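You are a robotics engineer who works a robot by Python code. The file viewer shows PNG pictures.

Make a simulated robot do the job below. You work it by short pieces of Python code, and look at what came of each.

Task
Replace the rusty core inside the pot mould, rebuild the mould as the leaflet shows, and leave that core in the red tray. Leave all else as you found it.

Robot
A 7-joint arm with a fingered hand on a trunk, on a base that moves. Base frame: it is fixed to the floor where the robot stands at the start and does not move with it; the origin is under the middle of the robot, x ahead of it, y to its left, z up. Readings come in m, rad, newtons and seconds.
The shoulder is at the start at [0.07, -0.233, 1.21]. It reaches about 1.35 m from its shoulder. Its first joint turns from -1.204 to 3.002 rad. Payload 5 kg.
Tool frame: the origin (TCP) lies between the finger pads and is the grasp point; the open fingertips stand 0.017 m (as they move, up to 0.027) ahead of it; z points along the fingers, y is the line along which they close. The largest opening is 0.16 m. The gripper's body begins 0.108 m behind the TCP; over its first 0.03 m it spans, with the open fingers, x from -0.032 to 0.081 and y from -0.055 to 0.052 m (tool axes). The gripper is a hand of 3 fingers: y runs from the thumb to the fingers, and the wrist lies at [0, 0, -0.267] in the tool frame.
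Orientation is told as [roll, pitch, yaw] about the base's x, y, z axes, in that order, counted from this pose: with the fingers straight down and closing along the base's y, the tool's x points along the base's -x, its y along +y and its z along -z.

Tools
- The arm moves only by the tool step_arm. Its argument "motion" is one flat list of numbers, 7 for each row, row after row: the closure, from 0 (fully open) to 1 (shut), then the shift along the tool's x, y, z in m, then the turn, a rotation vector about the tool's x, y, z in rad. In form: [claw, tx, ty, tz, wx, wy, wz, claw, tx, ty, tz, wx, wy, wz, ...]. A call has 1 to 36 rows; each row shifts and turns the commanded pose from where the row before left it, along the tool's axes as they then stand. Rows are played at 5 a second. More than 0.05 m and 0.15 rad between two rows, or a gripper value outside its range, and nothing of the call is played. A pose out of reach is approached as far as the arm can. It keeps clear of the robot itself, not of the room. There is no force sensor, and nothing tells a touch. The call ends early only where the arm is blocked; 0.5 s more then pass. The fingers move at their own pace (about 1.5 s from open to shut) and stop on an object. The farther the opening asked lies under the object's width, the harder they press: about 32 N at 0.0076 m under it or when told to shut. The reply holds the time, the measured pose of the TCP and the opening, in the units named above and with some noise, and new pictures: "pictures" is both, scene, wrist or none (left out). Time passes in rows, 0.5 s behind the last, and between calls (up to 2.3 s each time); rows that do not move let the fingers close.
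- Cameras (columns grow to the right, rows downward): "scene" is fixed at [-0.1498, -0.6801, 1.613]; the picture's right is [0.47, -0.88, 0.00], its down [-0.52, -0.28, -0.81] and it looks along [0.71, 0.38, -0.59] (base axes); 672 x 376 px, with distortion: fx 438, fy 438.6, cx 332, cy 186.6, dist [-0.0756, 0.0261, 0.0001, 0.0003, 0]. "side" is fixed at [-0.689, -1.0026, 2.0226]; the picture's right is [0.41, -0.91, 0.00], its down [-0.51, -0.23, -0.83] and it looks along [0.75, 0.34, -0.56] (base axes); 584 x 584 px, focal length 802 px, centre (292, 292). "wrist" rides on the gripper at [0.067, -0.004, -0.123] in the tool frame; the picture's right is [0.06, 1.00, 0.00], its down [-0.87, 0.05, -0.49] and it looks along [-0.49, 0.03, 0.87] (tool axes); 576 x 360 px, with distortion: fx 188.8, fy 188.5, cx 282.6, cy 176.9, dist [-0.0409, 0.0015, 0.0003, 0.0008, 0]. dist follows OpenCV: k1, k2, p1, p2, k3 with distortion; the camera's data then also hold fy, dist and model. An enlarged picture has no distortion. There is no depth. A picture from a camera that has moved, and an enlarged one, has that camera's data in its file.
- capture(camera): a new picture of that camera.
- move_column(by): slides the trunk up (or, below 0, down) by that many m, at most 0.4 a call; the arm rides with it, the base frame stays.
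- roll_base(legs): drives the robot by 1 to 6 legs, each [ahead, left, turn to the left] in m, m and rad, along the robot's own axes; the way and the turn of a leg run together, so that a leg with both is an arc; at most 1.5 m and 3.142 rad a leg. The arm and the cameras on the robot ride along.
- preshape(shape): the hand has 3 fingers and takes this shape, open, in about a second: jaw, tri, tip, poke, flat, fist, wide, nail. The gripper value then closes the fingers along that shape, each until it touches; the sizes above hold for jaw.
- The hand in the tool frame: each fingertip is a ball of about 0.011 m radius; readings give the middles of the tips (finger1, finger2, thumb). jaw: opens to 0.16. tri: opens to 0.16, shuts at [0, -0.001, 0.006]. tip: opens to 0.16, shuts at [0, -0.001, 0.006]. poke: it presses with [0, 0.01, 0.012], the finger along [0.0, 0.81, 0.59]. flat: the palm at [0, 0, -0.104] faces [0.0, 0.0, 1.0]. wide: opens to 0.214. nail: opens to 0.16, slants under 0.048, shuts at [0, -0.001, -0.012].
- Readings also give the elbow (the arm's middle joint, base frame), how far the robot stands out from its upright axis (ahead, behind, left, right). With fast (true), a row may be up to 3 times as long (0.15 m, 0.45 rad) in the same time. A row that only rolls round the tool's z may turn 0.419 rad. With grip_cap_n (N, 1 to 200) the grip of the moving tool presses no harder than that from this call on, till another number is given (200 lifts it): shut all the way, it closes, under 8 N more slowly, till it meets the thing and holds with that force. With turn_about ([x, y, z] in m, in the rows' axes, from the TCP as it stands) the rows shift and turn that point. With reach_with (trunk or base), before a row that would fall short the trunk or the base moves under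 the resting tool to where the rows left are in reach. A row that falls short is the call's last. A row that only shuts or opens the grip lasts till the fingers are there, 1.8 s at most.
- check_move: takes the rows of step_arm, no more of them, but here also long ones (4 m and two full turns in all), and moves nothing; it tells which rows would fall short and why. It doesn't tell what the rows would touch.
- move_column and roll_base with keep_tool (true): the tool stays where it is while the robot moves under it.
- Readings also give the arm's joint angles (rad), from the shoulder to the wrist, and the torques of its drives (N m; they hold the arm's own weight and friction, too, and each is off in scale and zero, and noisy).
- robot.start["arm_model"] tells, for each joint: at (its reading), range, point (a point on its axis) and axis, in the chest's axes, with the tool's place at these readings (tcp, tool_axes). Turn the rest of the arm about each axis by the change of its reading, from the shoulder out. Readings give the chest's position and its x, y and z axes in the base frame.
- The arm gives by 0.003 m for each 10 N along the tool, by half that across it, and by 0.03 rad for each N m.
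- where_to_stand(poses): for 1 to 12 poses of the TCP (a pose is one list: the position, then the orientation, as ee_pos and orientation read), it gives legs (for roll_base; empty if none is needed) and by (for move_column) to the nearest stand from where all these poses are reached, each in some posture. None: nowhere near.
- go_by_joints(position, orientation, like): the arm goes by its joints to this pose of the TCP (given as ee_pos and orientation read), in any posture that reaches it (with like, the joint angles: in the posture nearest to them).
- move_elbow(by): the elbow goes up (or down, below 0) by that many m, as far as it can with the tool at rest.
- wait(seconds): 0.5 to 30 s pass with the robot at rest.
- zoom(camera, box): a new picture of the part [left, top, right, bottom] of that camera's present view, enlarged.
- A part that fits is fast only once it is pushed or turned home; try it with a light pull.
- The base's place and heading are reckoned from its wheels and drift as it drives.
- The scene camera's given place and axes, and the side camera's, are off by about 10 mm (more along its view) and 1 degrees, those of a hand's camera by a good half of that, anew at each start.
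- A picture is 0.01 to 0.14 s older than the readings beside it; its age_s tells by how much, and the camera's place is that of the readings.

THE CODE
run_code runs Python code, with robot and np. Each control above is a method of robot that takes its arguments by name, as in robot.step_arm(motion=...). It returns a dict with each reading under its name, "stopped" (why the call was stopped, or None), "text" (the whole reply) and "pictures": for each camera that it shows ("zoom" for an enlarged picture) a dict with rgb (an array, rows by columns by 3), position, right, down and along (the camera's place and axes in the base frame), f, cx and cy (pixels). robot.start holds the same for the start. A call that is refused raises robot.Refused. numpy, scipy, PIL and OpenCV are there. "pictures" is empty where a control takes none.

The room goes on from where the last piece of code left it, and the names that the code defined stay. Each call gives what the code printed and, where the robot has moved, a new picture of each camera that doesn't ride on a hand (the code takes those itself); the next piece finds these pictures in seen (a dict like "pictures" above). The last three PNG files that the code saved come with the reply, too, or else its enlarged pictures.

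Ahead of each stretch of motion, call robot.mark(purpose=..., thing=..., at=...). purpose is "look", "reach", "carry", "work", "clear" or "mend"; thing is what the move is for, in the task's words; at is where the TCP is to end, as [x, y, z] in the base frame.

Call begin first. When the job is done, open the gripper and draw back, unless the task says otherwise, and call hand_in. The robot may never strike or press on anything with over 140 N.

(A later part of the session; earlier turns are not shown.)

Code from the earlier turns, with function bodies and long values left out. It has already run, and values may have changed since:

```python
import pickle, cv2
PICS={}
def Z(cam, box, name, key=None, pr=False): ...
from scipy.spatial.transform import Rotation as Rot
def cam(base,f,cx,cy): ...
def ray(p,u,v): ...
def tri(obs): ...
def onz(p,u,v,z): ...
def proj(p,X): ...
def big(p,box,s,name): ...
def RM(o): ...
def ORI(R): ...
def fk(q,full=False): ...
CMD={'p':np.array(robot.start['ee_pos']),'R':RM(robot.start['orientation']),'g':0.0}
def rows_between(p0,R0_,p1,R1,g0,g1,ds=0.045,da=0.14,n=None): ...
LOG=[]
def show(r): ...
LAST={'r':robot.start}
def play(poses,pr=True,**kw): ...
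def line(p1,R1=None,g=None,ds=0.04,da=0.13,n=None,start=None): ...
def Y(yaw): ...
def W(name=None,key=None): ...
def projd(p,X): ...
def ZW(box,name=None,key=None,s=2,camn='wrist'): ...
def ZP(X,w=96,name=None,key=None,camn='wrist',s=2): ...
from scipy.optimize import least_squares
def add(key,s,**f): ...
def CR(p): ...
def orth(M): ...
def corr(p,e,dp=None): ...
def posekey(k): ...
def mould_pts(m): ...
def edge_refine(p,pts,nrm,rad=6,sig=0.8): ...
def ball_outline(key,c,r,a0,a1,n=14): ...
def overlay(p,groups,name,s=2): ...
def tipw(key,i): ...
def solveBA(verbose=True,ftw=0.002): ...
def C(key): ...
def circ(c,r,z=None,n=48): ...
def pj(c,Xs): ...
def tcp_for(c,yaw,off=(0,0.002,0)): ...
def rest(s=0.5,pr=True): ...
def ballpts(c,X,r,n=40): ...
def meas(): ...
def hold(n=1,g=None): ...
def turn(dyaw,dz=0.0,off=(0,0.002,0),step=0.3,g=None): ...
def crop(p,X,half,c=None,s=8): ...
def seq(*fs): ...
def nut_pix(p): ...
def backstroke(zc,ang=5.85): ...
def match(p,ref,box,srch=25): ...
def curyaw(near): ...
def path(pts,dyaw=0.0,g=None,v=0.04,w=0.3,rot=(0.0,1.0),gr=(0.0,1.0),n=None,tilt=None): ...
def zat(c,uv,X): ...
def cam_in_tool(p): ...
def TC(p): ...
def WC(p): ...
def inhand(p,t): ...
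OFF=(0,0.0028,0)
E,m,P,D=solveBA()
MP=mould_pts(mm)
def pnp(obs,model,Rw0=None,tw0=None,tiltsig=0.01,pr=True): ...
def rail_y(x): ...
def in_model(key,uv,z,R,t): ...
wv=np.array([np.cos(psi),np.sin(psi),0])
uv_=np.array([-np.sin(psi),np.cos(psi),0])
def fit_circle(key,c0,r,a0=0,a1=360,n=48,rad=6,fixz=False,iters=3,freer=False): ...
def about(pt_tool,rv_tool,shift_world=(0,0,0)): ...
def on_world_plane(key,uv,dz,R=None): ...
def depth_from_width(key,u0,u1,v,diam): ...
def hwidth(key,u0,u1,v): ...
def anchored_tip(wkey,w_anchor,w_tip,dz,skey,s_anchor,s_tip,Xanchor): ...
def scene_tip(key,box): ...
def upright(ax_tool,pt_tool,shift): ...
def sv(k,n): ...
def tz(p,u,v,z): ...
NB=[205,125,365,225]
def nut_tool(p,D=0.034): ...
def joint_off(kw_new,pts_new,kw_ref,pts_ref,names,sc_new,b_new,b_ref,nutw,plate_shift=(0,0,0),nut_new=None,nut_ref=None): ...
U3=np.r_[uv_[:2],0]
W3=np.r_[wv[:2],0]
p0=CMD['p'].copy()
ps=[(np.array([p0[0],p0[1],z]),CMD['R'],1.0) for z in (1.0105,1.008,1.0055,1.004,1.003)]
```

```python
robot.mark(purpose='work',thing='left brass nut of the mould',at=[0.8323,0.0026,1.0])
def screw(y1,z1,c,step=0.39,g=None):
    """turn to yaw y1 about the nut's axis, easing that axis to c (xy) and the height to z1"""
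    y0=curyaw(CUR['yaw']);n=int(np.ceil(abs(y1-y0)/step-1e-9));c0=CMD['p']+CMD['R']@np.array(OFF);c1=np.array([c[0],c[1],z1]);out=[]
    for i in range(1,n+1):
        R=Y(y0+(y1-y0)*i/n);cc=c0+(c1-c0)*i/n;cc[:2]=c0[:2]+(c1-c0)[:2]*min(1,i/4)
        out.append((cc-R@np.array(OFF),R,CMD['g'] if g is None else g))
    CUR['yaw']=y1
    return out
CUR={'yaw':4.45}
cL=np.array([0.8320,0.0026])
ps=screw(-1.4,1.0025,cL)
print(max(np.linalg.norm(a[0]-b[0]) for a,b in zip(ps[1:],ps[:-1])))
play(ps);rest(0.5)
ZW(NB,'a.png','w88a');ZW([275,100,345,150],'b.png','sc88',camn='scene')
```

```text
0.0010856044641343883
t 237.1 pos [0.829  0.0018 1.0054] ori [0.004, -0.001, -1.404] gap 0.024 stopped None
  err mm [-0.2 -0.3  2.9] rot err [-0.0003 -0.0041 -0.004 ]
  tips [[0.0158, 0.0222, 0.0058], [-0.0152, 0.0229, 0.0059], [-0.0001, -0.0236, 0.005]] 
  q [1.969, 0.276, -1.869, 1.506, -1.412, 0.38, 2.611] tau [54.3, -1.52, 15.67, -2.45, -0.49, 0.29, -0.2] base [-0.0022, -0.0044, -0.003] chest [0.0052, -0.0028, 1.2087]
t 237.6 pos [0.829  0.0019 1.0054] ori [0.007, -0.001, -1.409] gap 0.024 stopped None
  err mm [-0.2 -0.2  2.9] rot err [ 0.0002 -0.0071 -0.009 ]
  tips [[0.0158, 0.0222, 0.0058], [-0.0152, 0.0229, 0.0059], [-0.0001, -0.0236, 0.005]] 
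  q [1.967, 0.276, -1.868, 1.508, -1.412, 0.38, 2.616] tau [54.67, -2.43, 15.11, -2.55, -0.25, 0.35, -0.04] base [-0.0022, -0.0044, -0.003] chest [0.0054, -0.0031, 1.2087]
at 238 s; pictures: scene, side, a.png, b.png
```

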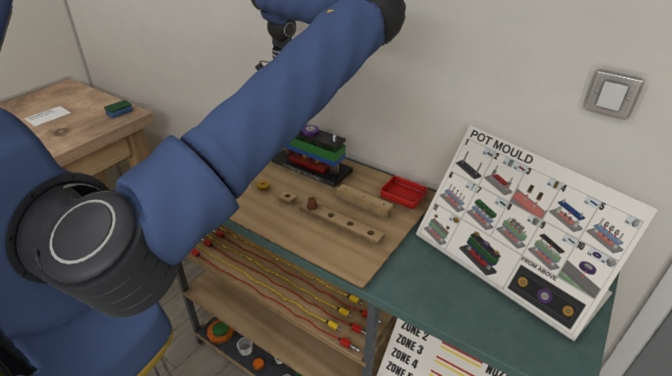

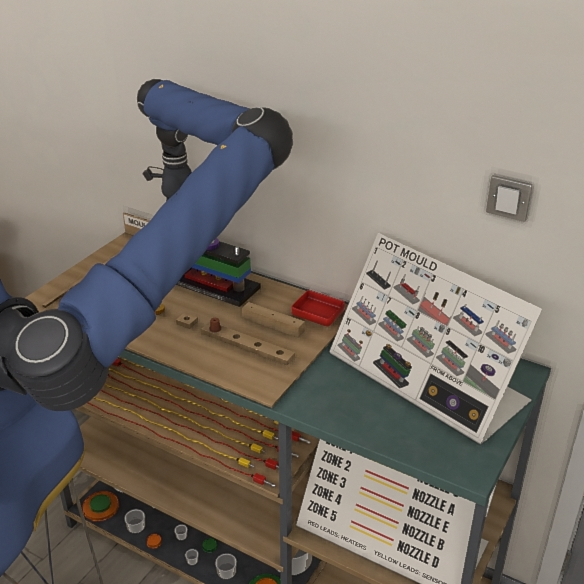

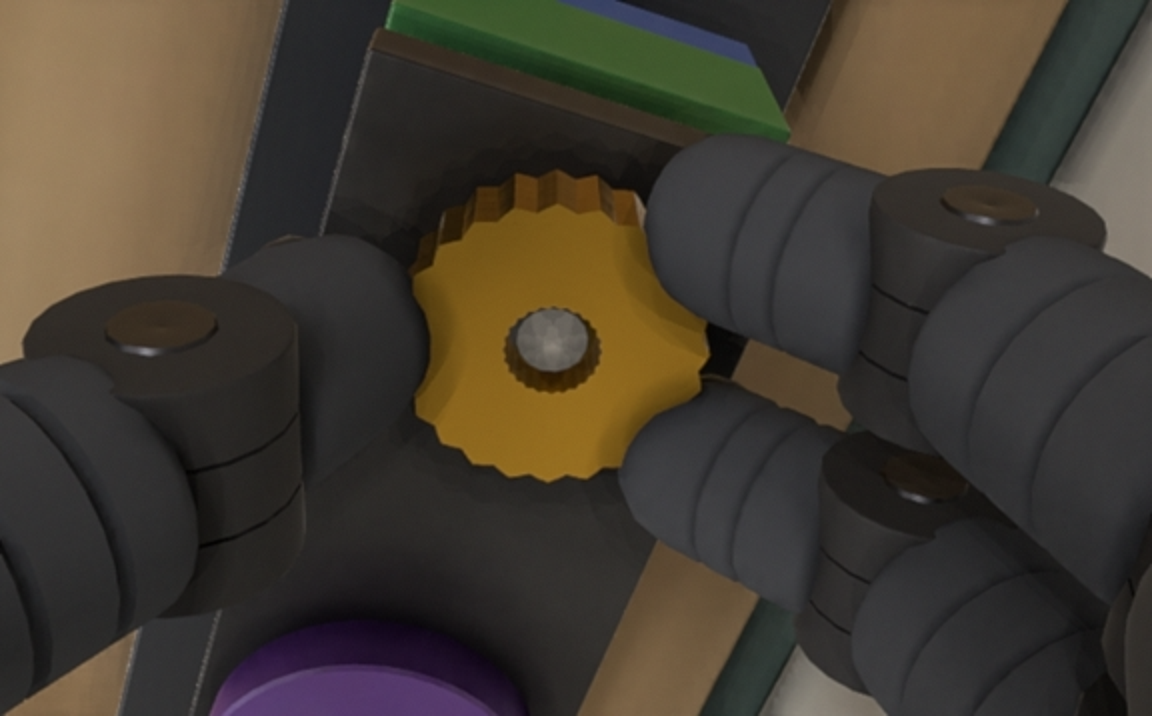

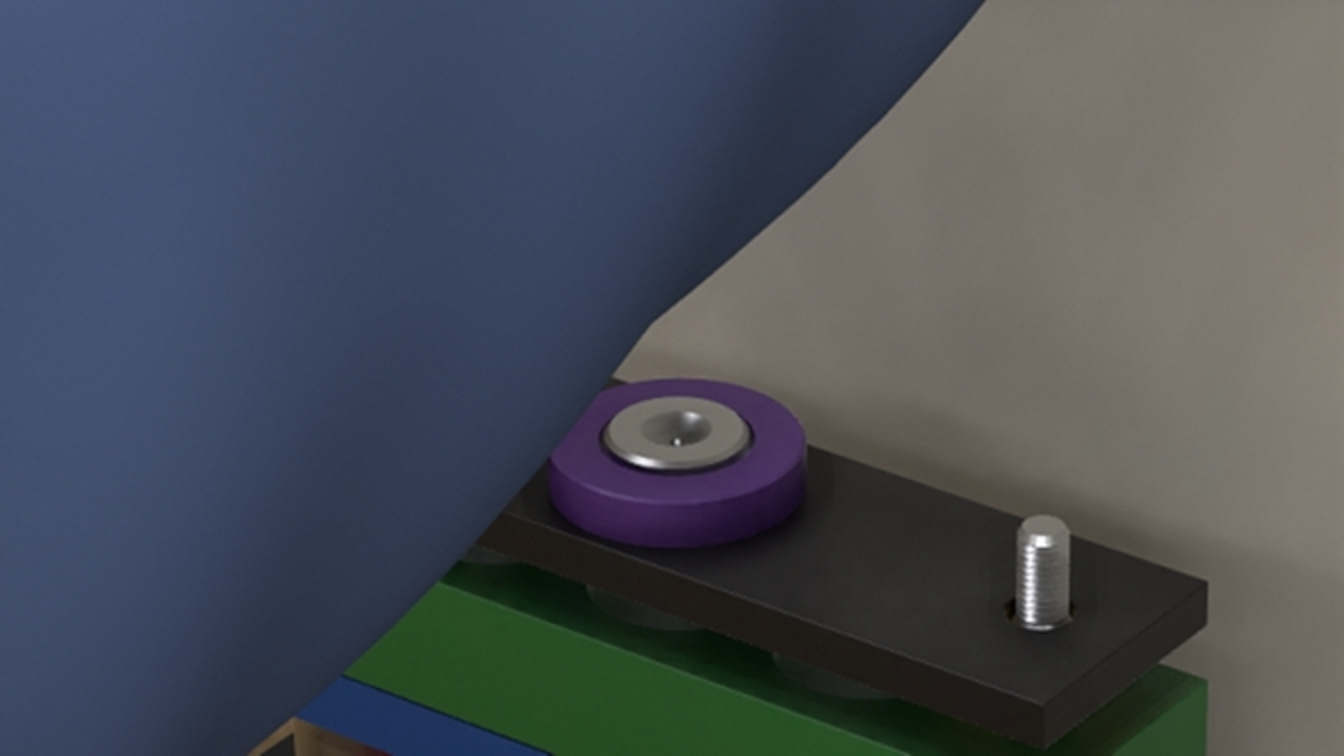

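```python
def regrip(yhi,z,c):
    p=CMD['p'].copy();p[2]=z
    play(seq(lambda:[(p,CMD['R'],0.73)],lambda:hold(1,0.73),lambda:screw(yhi,z,c,step=0.41)),pr=False)
def stroke(ylo,z1,c):
    return play(seq(lambda:hold(1,1.0),lambda:screw(ylo,z1,c)))
regrip(4.45,1.0042,cL)
ZW(NB,'a.png','w89a');ZW([275,100,345,150],'b.png','sc89',camn='scene');show(LAST['r'])
```

```text
t 241.6 pos [0.829  0.0047 1.0055] ori [-0.001, 0.003, -1.838] gap 0.0434 stopped None
  err mm [-0.3  1.4  1.3] rot err [ 0.0032  0.0002 -0.0048]
  tips [[0.0147, 0.0316, 0.0059], [-0.0149, 0.0323, 0.0058], [0.0001, -0.0344, 0.0053]] 
  q [2.349, 0.028, -2.557, 1.616, -0.586, 0.737, -2.88] tau [52.35, 4.27, 8.26, -10.89, -0.17, -0.43, -0.14] base [-0.0022, -0.0044, -0.003] chest [0.0059, -0.0028, 1.208]
at 242 s; pictures: scene, side, a.png, b.png
```

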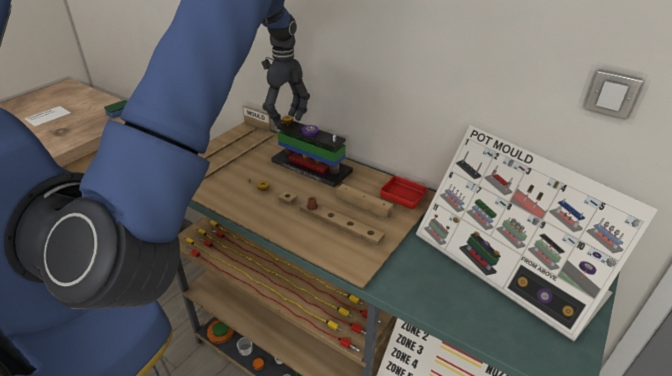

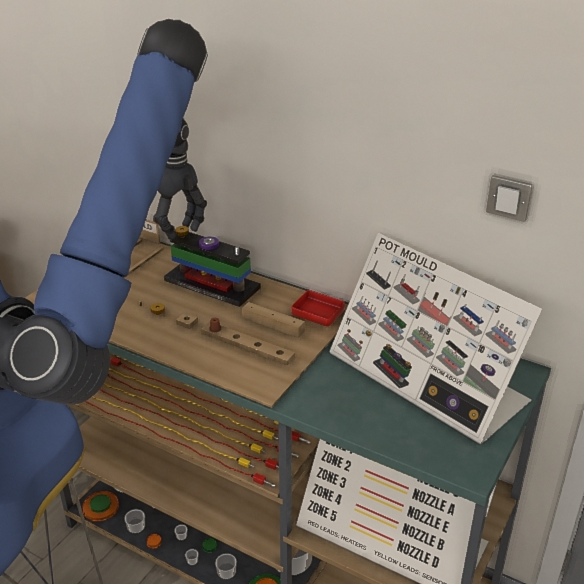

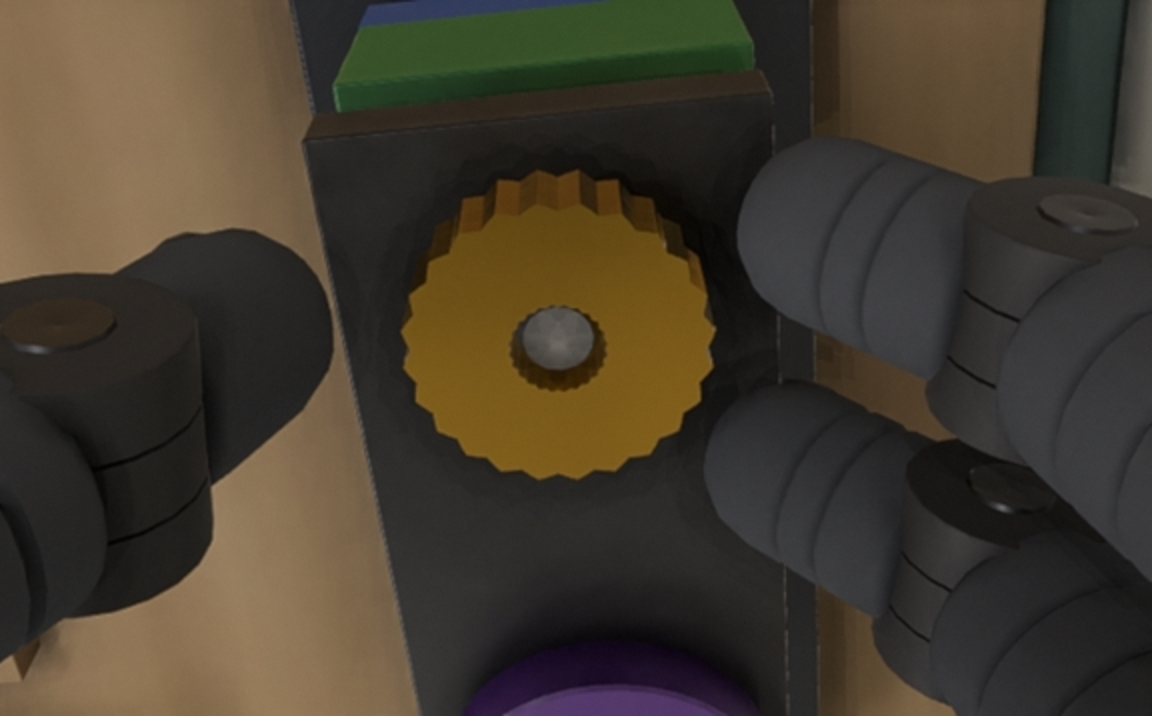

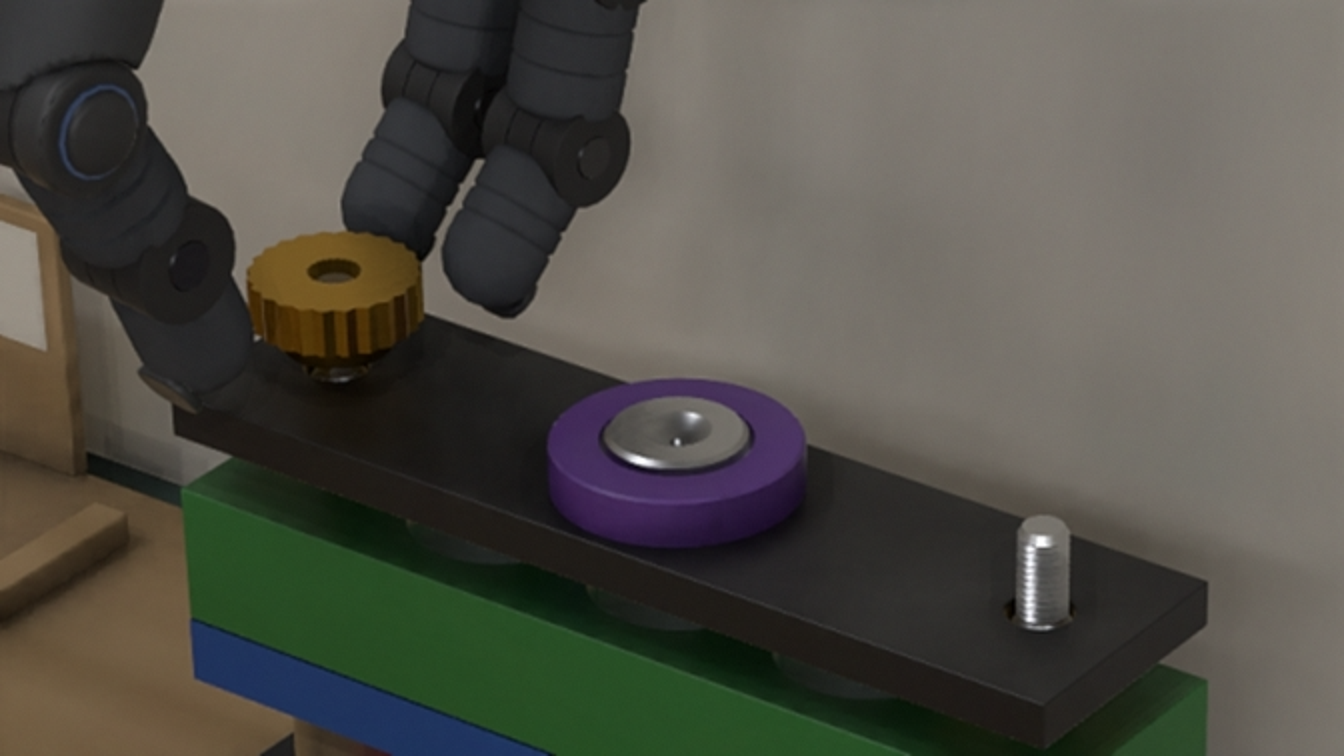

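```python
r=stroke(-1.4,1.0042-0.0018,cL)
assert not r['stopped']
regrip(4.45,1.0026,cL);assert not LAST['r']['stopped']
ZW([275,100,345,150],None,'sc90',camn='scene')
r=stroke(-1.4,1.0026-0.0018,cL)
assert not r['stopped']
regrip(4.45,1.0012,cL);show(LAST['r'])
ZW(NB,'a.png','w91a');ZW([275,100,345,150],'b.png','sc91',camn='scene')
```

```text
t 246.2 pos [0.8283 0.003  1.0049] ori [0.002, 0.003, -1.405] gap 0.0247 stopped None
  err mm [-0.9  0.9  2.5] rot err [ 0.0033 -0.0015 -0.005 ]
  tips [[0.015, 0.0218, 0.0048], [-0.0147, 0.0217, 0.0058], [-0.0003, -0.022, 0.004]] 
  q [1.937, 0.284, -1.824, 1.501, -1.447, 0.356, 2.601] tau [59.46, -0.93, 17.44, -5.81, -0.38, -0.84, -0.17] base [-0.0022, -0.0044, -0.003] chest [0.0073, -0.0032, 1.2094]
t 255.4 pos [0.829  0.0018 1.0037] ori [-0.001, -0.002, -1.413] gap 0.0257 stopped None
  err mm [-0.2 -0.3  2.9] rot err [-0.0021  0.0007 -0.013 ]
  tips [[0.0155, 0.0221, 0.0062], [-0.015, 0.0213, 0.0064], [0.0004, -0.0226, 0.004]] 
  q [1.936, 0.281, -1.822, 1.497, -1.452, 0.354, 2.604] tau [56.54, -0.48, 16.12, -3.75, -1.43, -0.19, -0.1] base [-0.0022, -0.0044, -0.003] chest [0.0077, -0.0039, 1.2102]
t 260.2 pos [0.8291 0.004  1.0032] ori [0.001, 0.003, -1.831] gap 0.0424 stopped None
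  err mm [-0.2  0.7  2. ] rot err [ 0.0026 -0.0017  0.0022]
  tips [[0.0154, 0.0319, 0.0057], [-0.0145, 0.0323, 0.0065], [0.0007, -0.034, 0.0048]] 
  q [2.347, 0.026, -2.559, 1.618, -0.585, 0.731, -2.885] tau [51.42, 3.43, 7.28, -10.23, -0.1, -0.22, 0.06] base [-0.0022, -0.0044, -0.003] chest [0.0057, -0.0012, 1.2087]
at 260 s; pictures: scene, side, a.png, b.png
```

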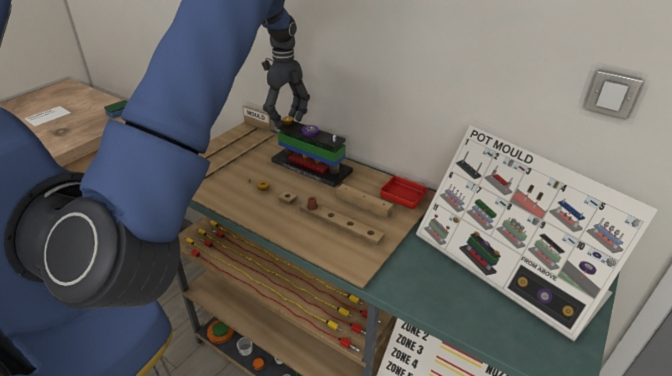

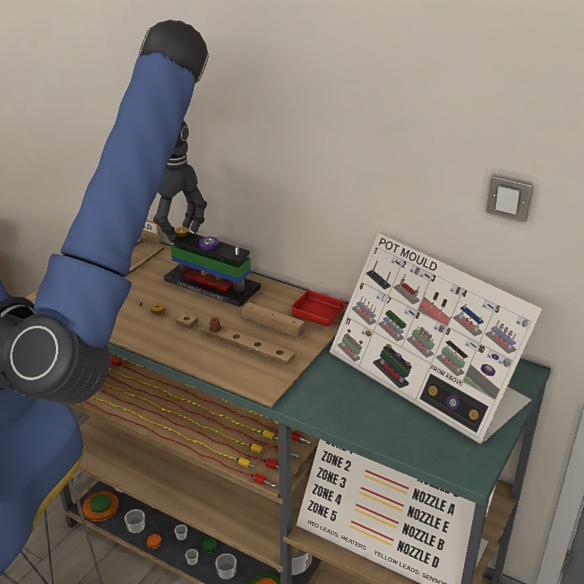

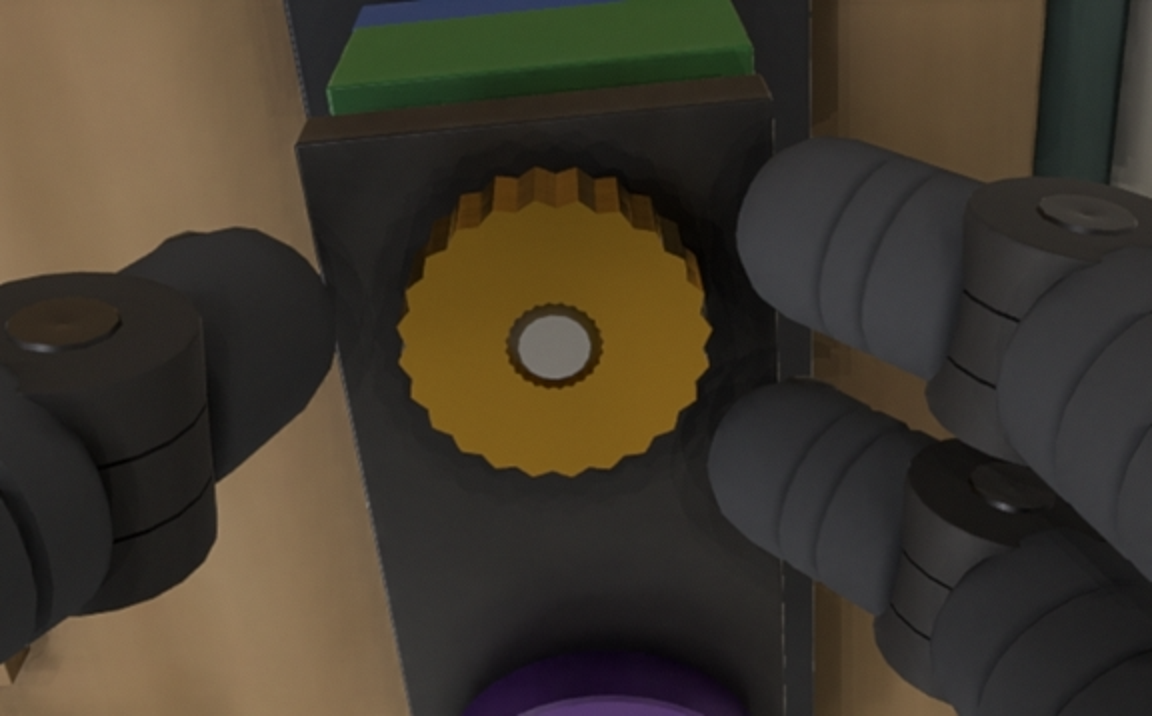

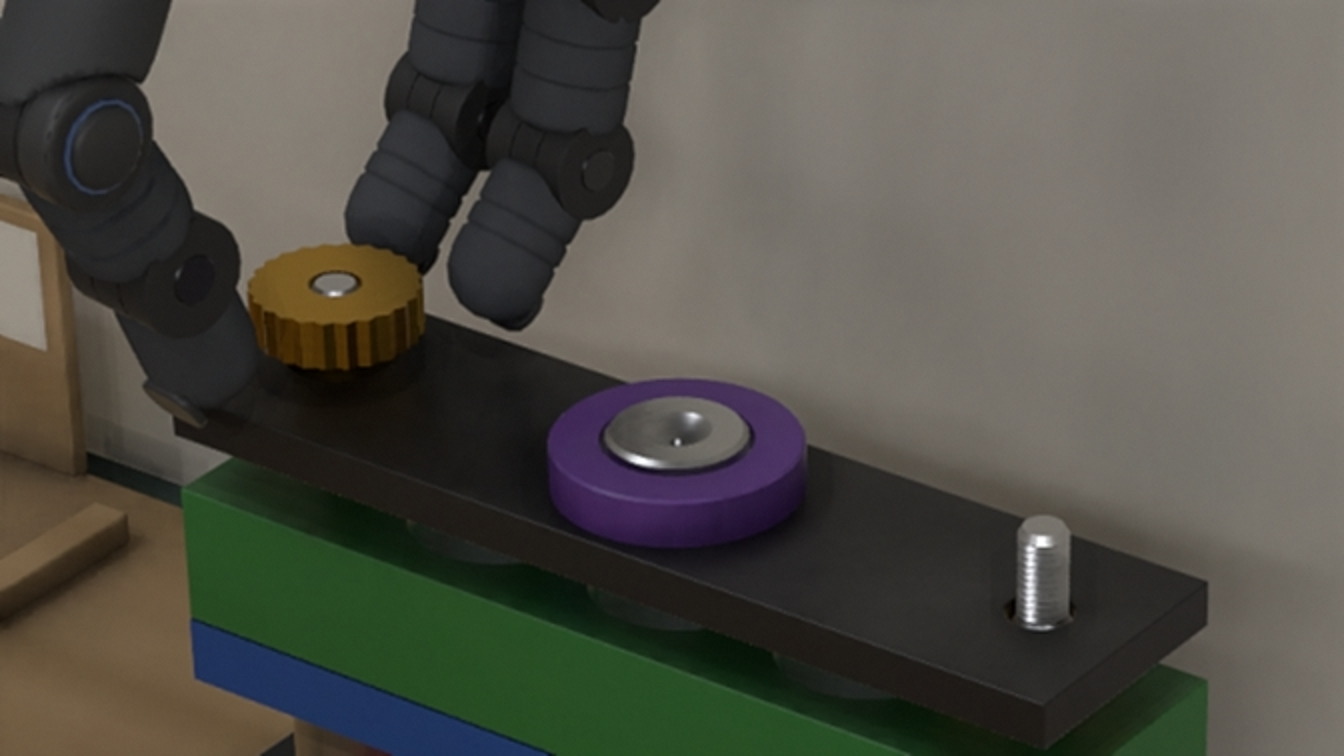

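```python
r=stroke(-1.4,1.0012-0.0018,cL)
ZW(NB,'a.png','w92a');sv('w6a','b.png')
for c,s in LOG:
    if 0.82<c['p'][0]<0.84 and abs(c['p'][1])<0.01 and s['time']<75 and c['p'][2]<1.02:
        print(round(s['time'],1),np.round(c['p'],4),round(ORI(c['R'])[2],3),s['orientation'][2],round(float(c['g']),2),s['joint torques'][-1])
```

```text
t 264.9 pos [0.8283 0.0021 1.0002] ori [0.001, 0.001, -1.406] gap 0.0249 stopped None
  err mm [-0.9 -0.   0.8] rot err [ 0.0012 -0.0008 -0.006 ]
  tips [[0.0149, 0.0216, 0.0053], [-0.0145, 0.0224, 0.006], [-0.0004, -0.0217, 0.0039]] 
  q [1.937, 0.281, -1.827, 1.501, -1.445, 0.353, 2.602] tau [59.21, 0.12, 17.59, -5.45, -0.55, -0.93, -0.15] base [-0.0022, -0.0044, -0.003] chest [0.0068, -0.0023, 1.208]
7.6 [0.8293 0.0034 1.0007] -1.45 -1.45 0.66 -0.14
9.4 [0.8293 0.0034 1.0007] -1.45 -1.449 1.0 -0.01
9.9 [0.8293 0.0034 1.0037] -1.45 -1.451 1.0 -0.04
11.5 [0.8314 0.0016 1.0032] 0.05 0.055 1.0 -0.24
12.2 [0.8314 0.0016 1.0072] 0.05 0.055 1.0 -0.2
15.4 [0.8296 0.0047 1.0052] -2.133 -2.13 1.0 -0.19
16.4 [0.8294 0.0041 1.0092] -1.833 -1.828 1.0 -0.15
21.1 [0.8293 0.0033 1.0027] -1.4 -1.402 0.73 -0.2
25.5 [0.8294 0.0042 1.0072] -1.883 -1.878 1.0 -0.1
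26.3 [0.8294 0.004  1.0112] -1.783 -1.774 1.0 -0.24
31.2 [0.8293 0.0033 1.0046] -1.4 -1.406 0.73 -0.11
33.7 [0.8323 0.0019 1.0084] 0.5 0.499 1.0 -0.16
36.3 [0.8294 0.0041 1.0104] -1.833 -1.836 1.0 -0.11
41.1 [0.8293 0.0033 1.0048] -1.4 -1.412 0.73 -0.25
45.9 [0.8294 0.0041 1.0118] -1.833 -1.83 1.0 -0.24
50.7 [0.8293 0.0033 1.0062] -1.4 -1.411 0.73 -0.03
55.3 [0.8294 0.0041 1.0132] -1.833 -1.83 1.0 -0.07
at 265 s; pictures: scene, side, a.png, b.png
```

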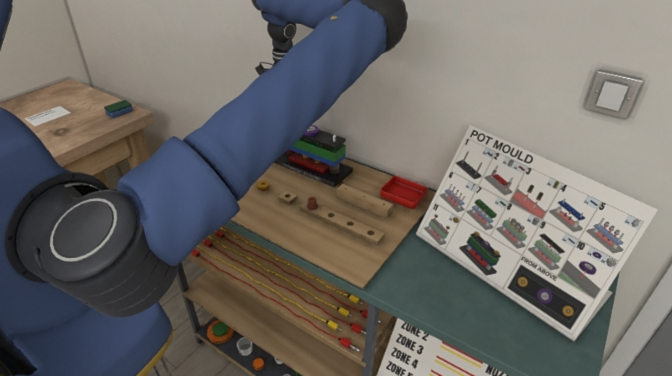

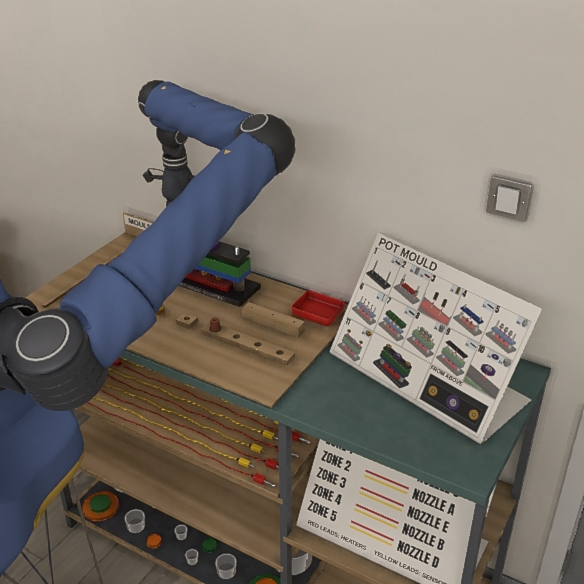

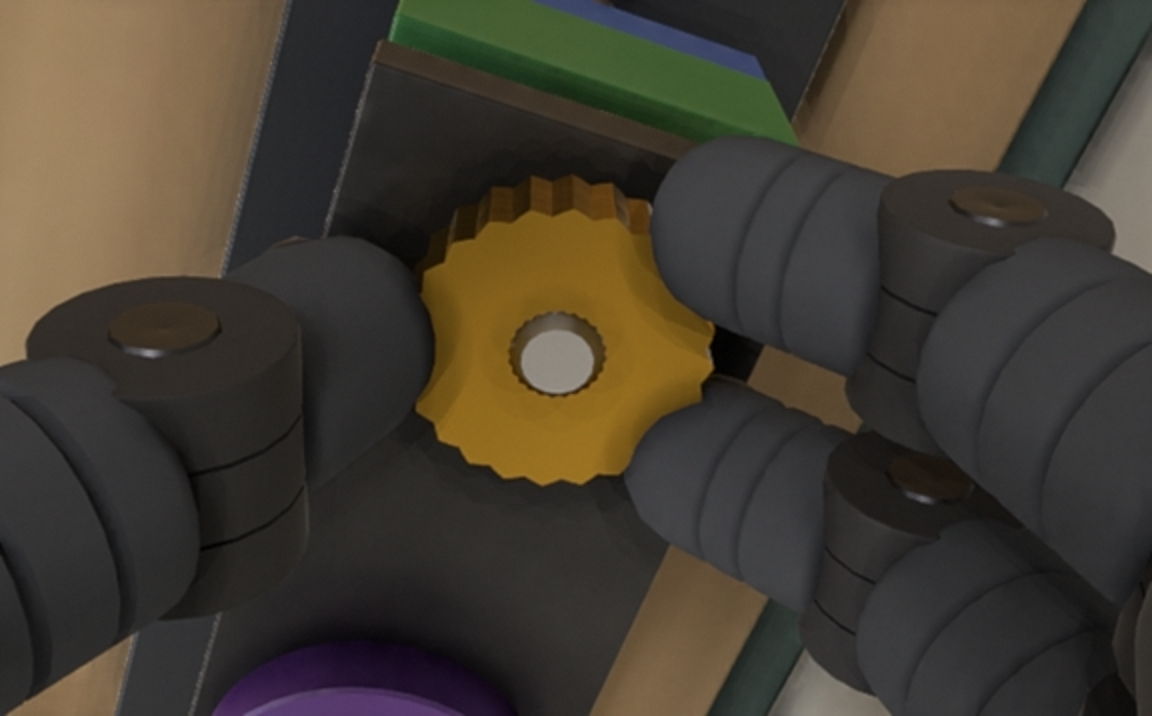

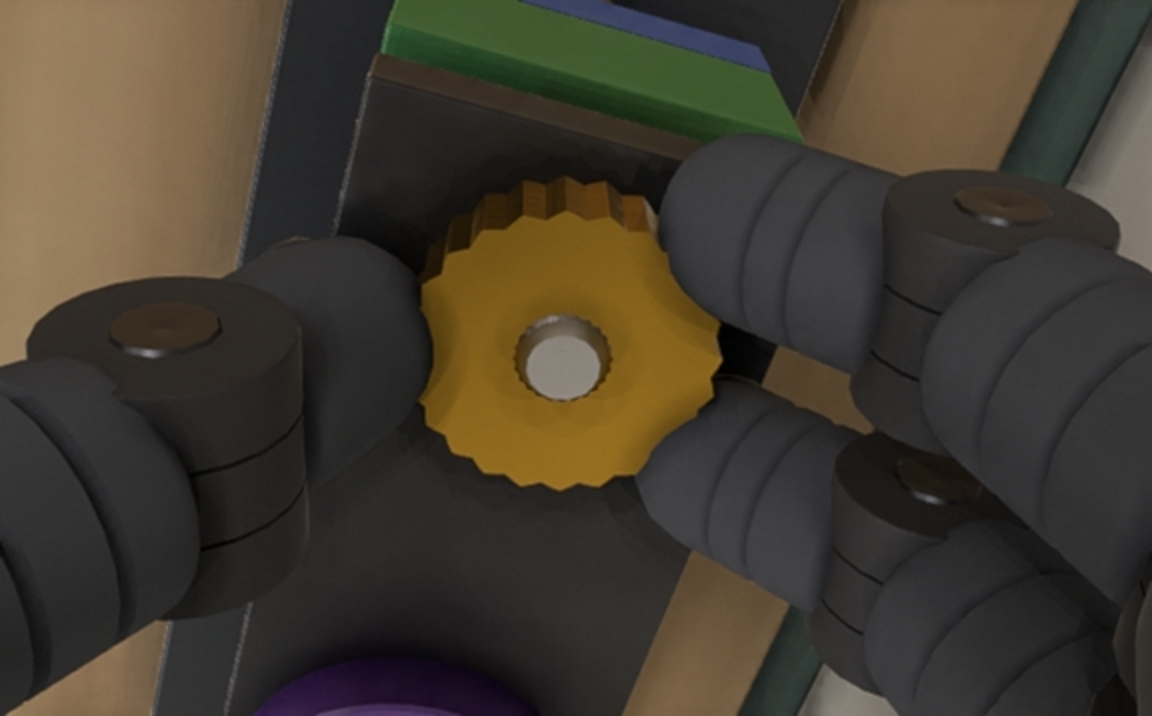

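```python
regrip(1.6,0.9998,cL)
play(seq(lambda:hold(1,1.0)),pr=False);ZW(NB,'a.png','w93a')
r=play(screw(0.2,0.9993,cL,step=0.28))
ZW(NB,'b.png','w93b')
```

```text
t 271.3 pos [0.8314 0.0016 1.0015] ori [0.001, -0.005, 0.193] gap 0.0242 stopped None
  err mm [-1.2  1.7  2.2] rot err [ 0.002  -0.0047 -0.007 ]
  tips [[0.0146, 0.021, 0.0068], [-0.0144, 0.0228, 0.0055], [0.0005, -0.0232, 0.004]] 
  q [2.07, 0.243, -2.046, 1.534, -1.241, 0.485, 1.063] tau [58.04, 0.41, 16.06, -7.91, -0.82, -0.39, -0.14] base [-0.0022, -0.0044, -0.003] chest [0.0059, -0.0014, 1.2077]
at 271 s; pictures: scene, side, a.png, b.png
```

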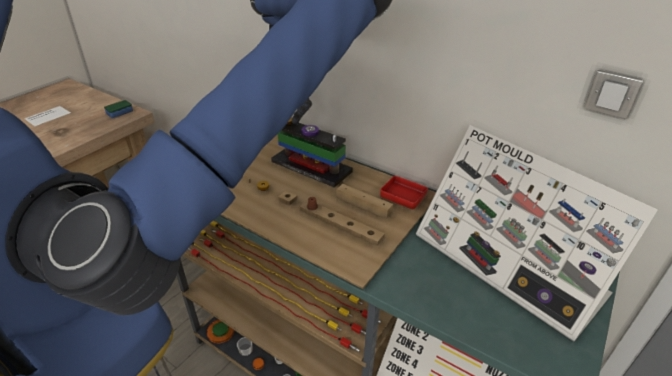

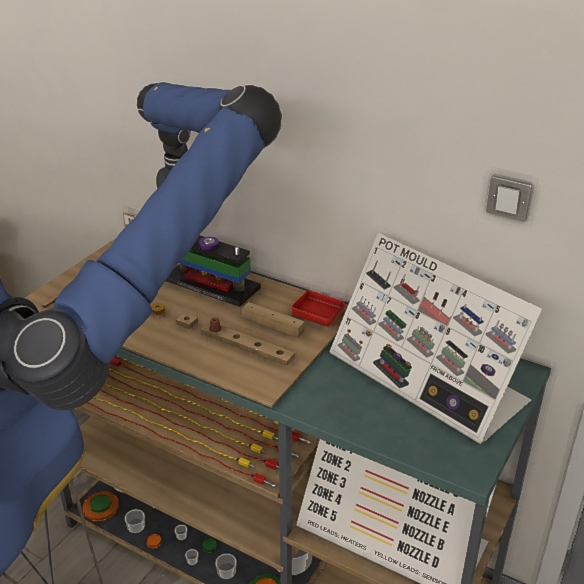

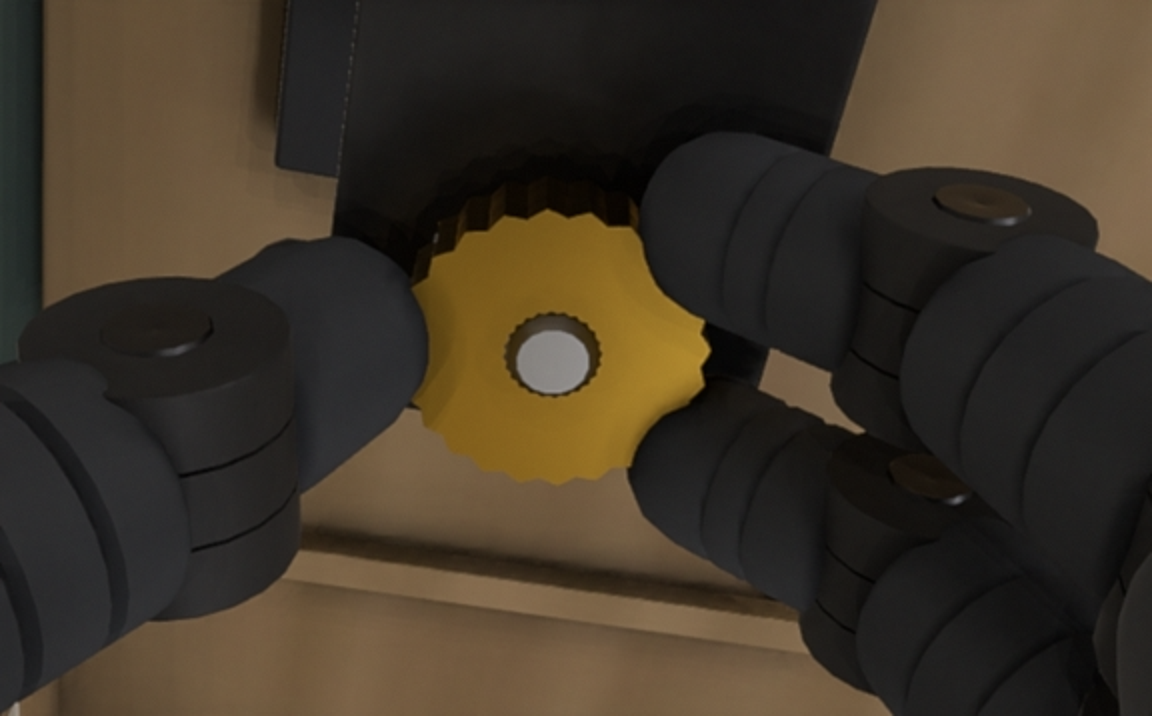

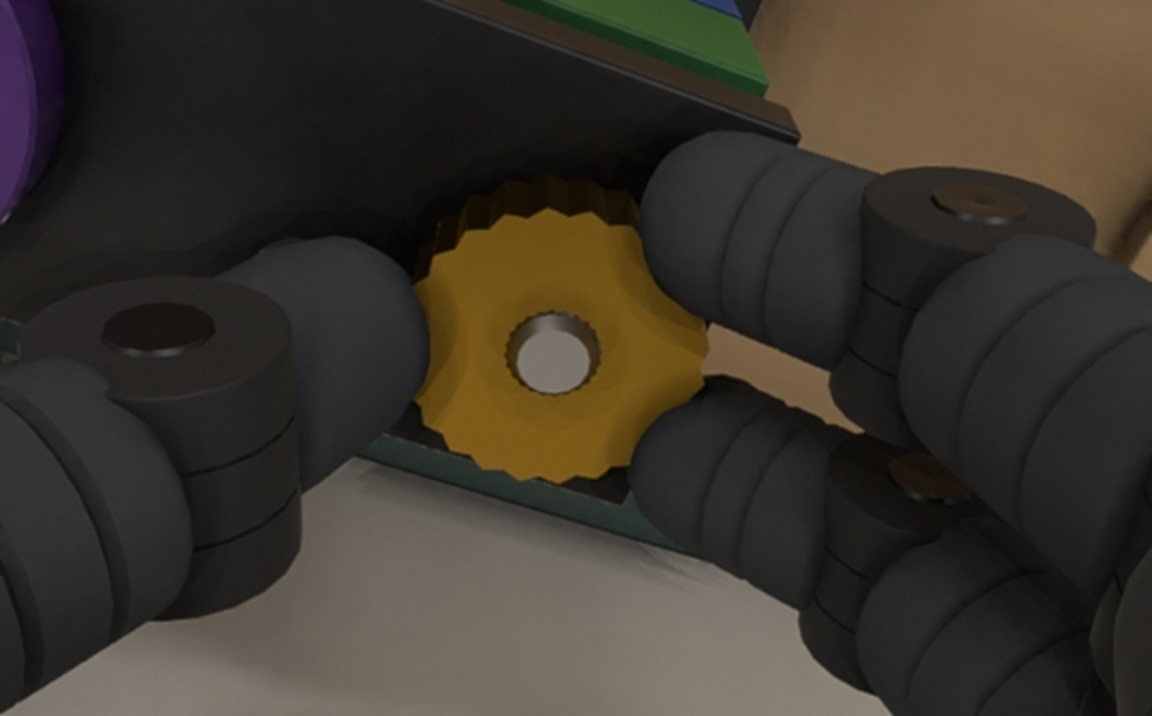

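```python
def teeth(p):
    """knurl phase of the nut in the hand (rad, modulo one tooth), from its near rim"""
    im=cv2.GaussianBlur(p['rgb'],(0,0),0.6).astype(np.float32);y=(im[...,0]-im[...,2])
    c=tz(p,*nut_pix(p),0.003);an=np.linspace(np.pi-0.5,np.pi+0.6,200);out=[]
    for a in an:
        rs=np.linspace(0.0155,0.0178,12);uv=np.array([proj(TC(p),c+[r*np.cos(a),r*np.sin(a),0]) for r in rs])-0.5
        out.append(cv2.remap(y,uv[:,0].astype(np.float32)[None],uv[:,1].astype(np.float32)[None],cv2.INTER_LINEAR).mean())
    out=np.array(out);out-=np.polyval(np.polyfit(an,out,2),an)
    return float(np.angle((out*np.hanning(200)*np.exp(1j*24*an)).sum())/24)
print(teeth(PICS['w93a']),teeth(PICS['w93b']))
r=play(screw(CUR['yaw']-0.45,0.9992,cL,step=0.15))
ZW(NB,'a.png','w94a');print(teeth(PICS['w94a']))
```

```text
-0.09087131832299954 -0.0731052605591814
t 272.3 pos [0.8311 0.0021 1.0008] ori [0.003, 0.002, -0.255] gap 0.0244 stopped None
  err mm [-0.2  2.2  1.6] rot err [ 0.0034  0.0012 -0.005 ]
  tips [[0.0146, 0.021, 0.0068], [-0.0148, 0.022, 0.0058], [0.0005, -0.0232, 0.004]] 
  q [2.056, 0.248, -2.03, 1.531, -1.257, 0.478, 1.506] tau [58.64, 0.85, 15.77, -7.92, -0.61, -1.1, -0.21] base [-0.0022, -0.0044, -0.003] chest [0.0072, -0.0023, 1.2106]
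-0.07562784432049426
at 272 s; pictures: scene, side, a.png
```

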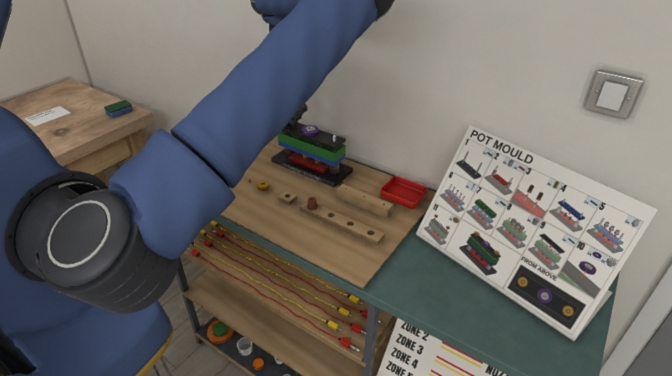

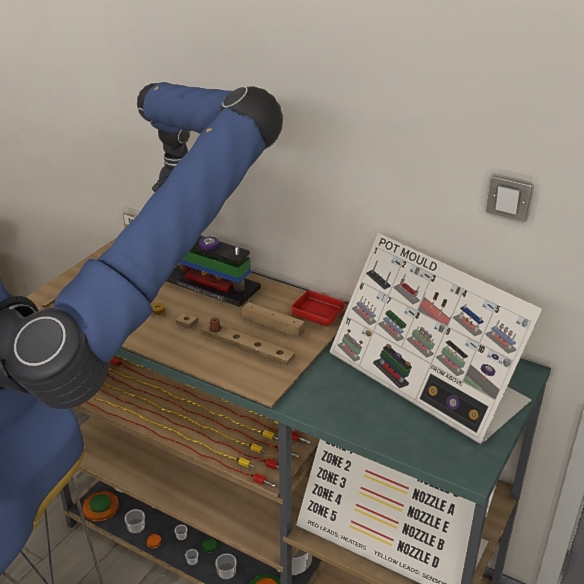

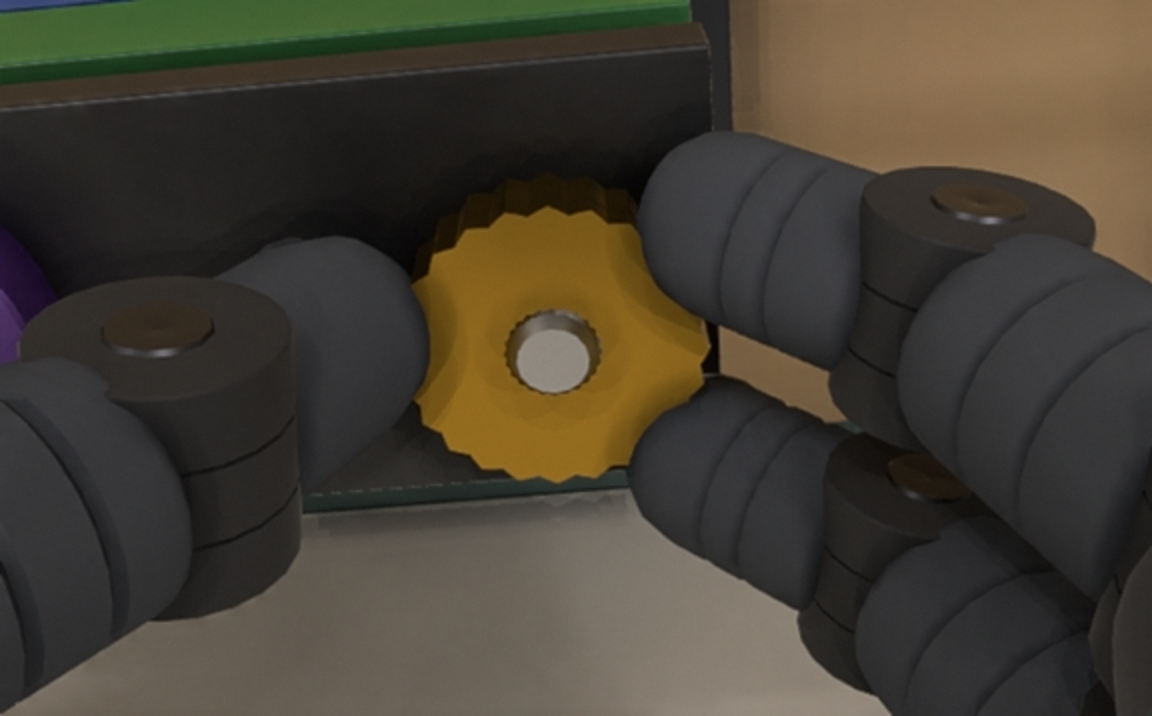

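```python
t0=teeth(PICS['w94a'])
for i in range(3):
    r=play(screw(CUR['yaw']-0.36,CMD['p'][2]-0.0001,cL,step=0.12))
    p=ZW(NB,'abc'[i]+'.png','w95'+'abc'[i]);t=teeth(p)
    ye=(r['orientation'][2]-CUR['yaw']+np.pi)%(2*np.pi)-np.pi
    print('yaw',CUR['yaw'],'teeth',t,'yaw err',ye,'tau7',r['joint torques'][-1])
    if abs(t-t0)>0.025 or abs(r['joint torques'][-1]+0.15)>0.25 or r['stopped']:break
```

```text
t 273.3 pos [0.8307 0.0012 1.0006] ori [0.004, 0.002, -0.617] gap 0.0243 stopped None
  err mm [0.3 0.9 1.5] rot err [ 0.0044 -0.0007 -0.007 ]
  tips [[0.0146, 0.021, 0.0068], [-0.0148, 0.022, 0.0058], [0.0005, -0.0232, 0.004]] 
  q [2.063, 0.246, -2.039, 1.534, -1.248, 0.483, 1.874] tau [58.15, 0.8, 15.19, -7.39, -1.34, -0.73, -0.18] base [-0.0022, -0.0044, -0.003] chest [0.0063, -0.0016, 1.2101]
yaw -0.61 teeth -0.07279915592826498 yaw err -0.007000000000000117 tau7 -0.18
t 274.3 pos [0.8303 0.0017 1.0006] ori [0.003, 0.004, -0.973] gap 0.0243 stopped None
  err mm [0.6 0.7 1.6] rot err [ 0.005  -0.0002 -0.003 ]
  tips [[0.0146, 0.021, 0.0068], [-0.0148, 0.022, 0.0058], [0.0005, -0.0232, 0.004]] 
  q [2.072, 0.241, -2.053, 1.538, -1.232, 0.492, 2.238] tau [58.82, 0.67, 15.85, -7.0, -0.96, -0.46, -0.08] base [-0.0022, -0.0044, -0.003] chest [0.0064, -0.0015, 1.2096]
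yaw -0.97 teeth -0.08586333153255632 yaw err -0.0030000000000001137 tau7 -0.08
t 275.2 pos [0.8291 0.0031 1.0009] ori [0.002, 0.003, -1.335] gap 0.0243 stopped None
  err mm [-0.2  1.2  2. ] rot err [ 0.0034 -0.0012 -0.005 ]
  tips [[0.0146, 0.021, 0.0068], [-0.0148, 0.022, 0.0058], [0.0005, -0.0232, 0.004]] 
  q [2.044, 0.253, -2.004, 1.532, -1.279, 0.461, 2.581] tau [57.96, 1.32, 15.73, -6.49, -1.44, -0.43, -0.05] base [-0.0022, -0.0044, -0.003] chest [0.0064, -0.0013, 1.2106]
yaw -1.33 teeth -0.09106795833173038 yaw err -0.004999999999999893 tau7 -0.05
at 275 s; pictures: scene, side, a.png, b.png, c.png
```

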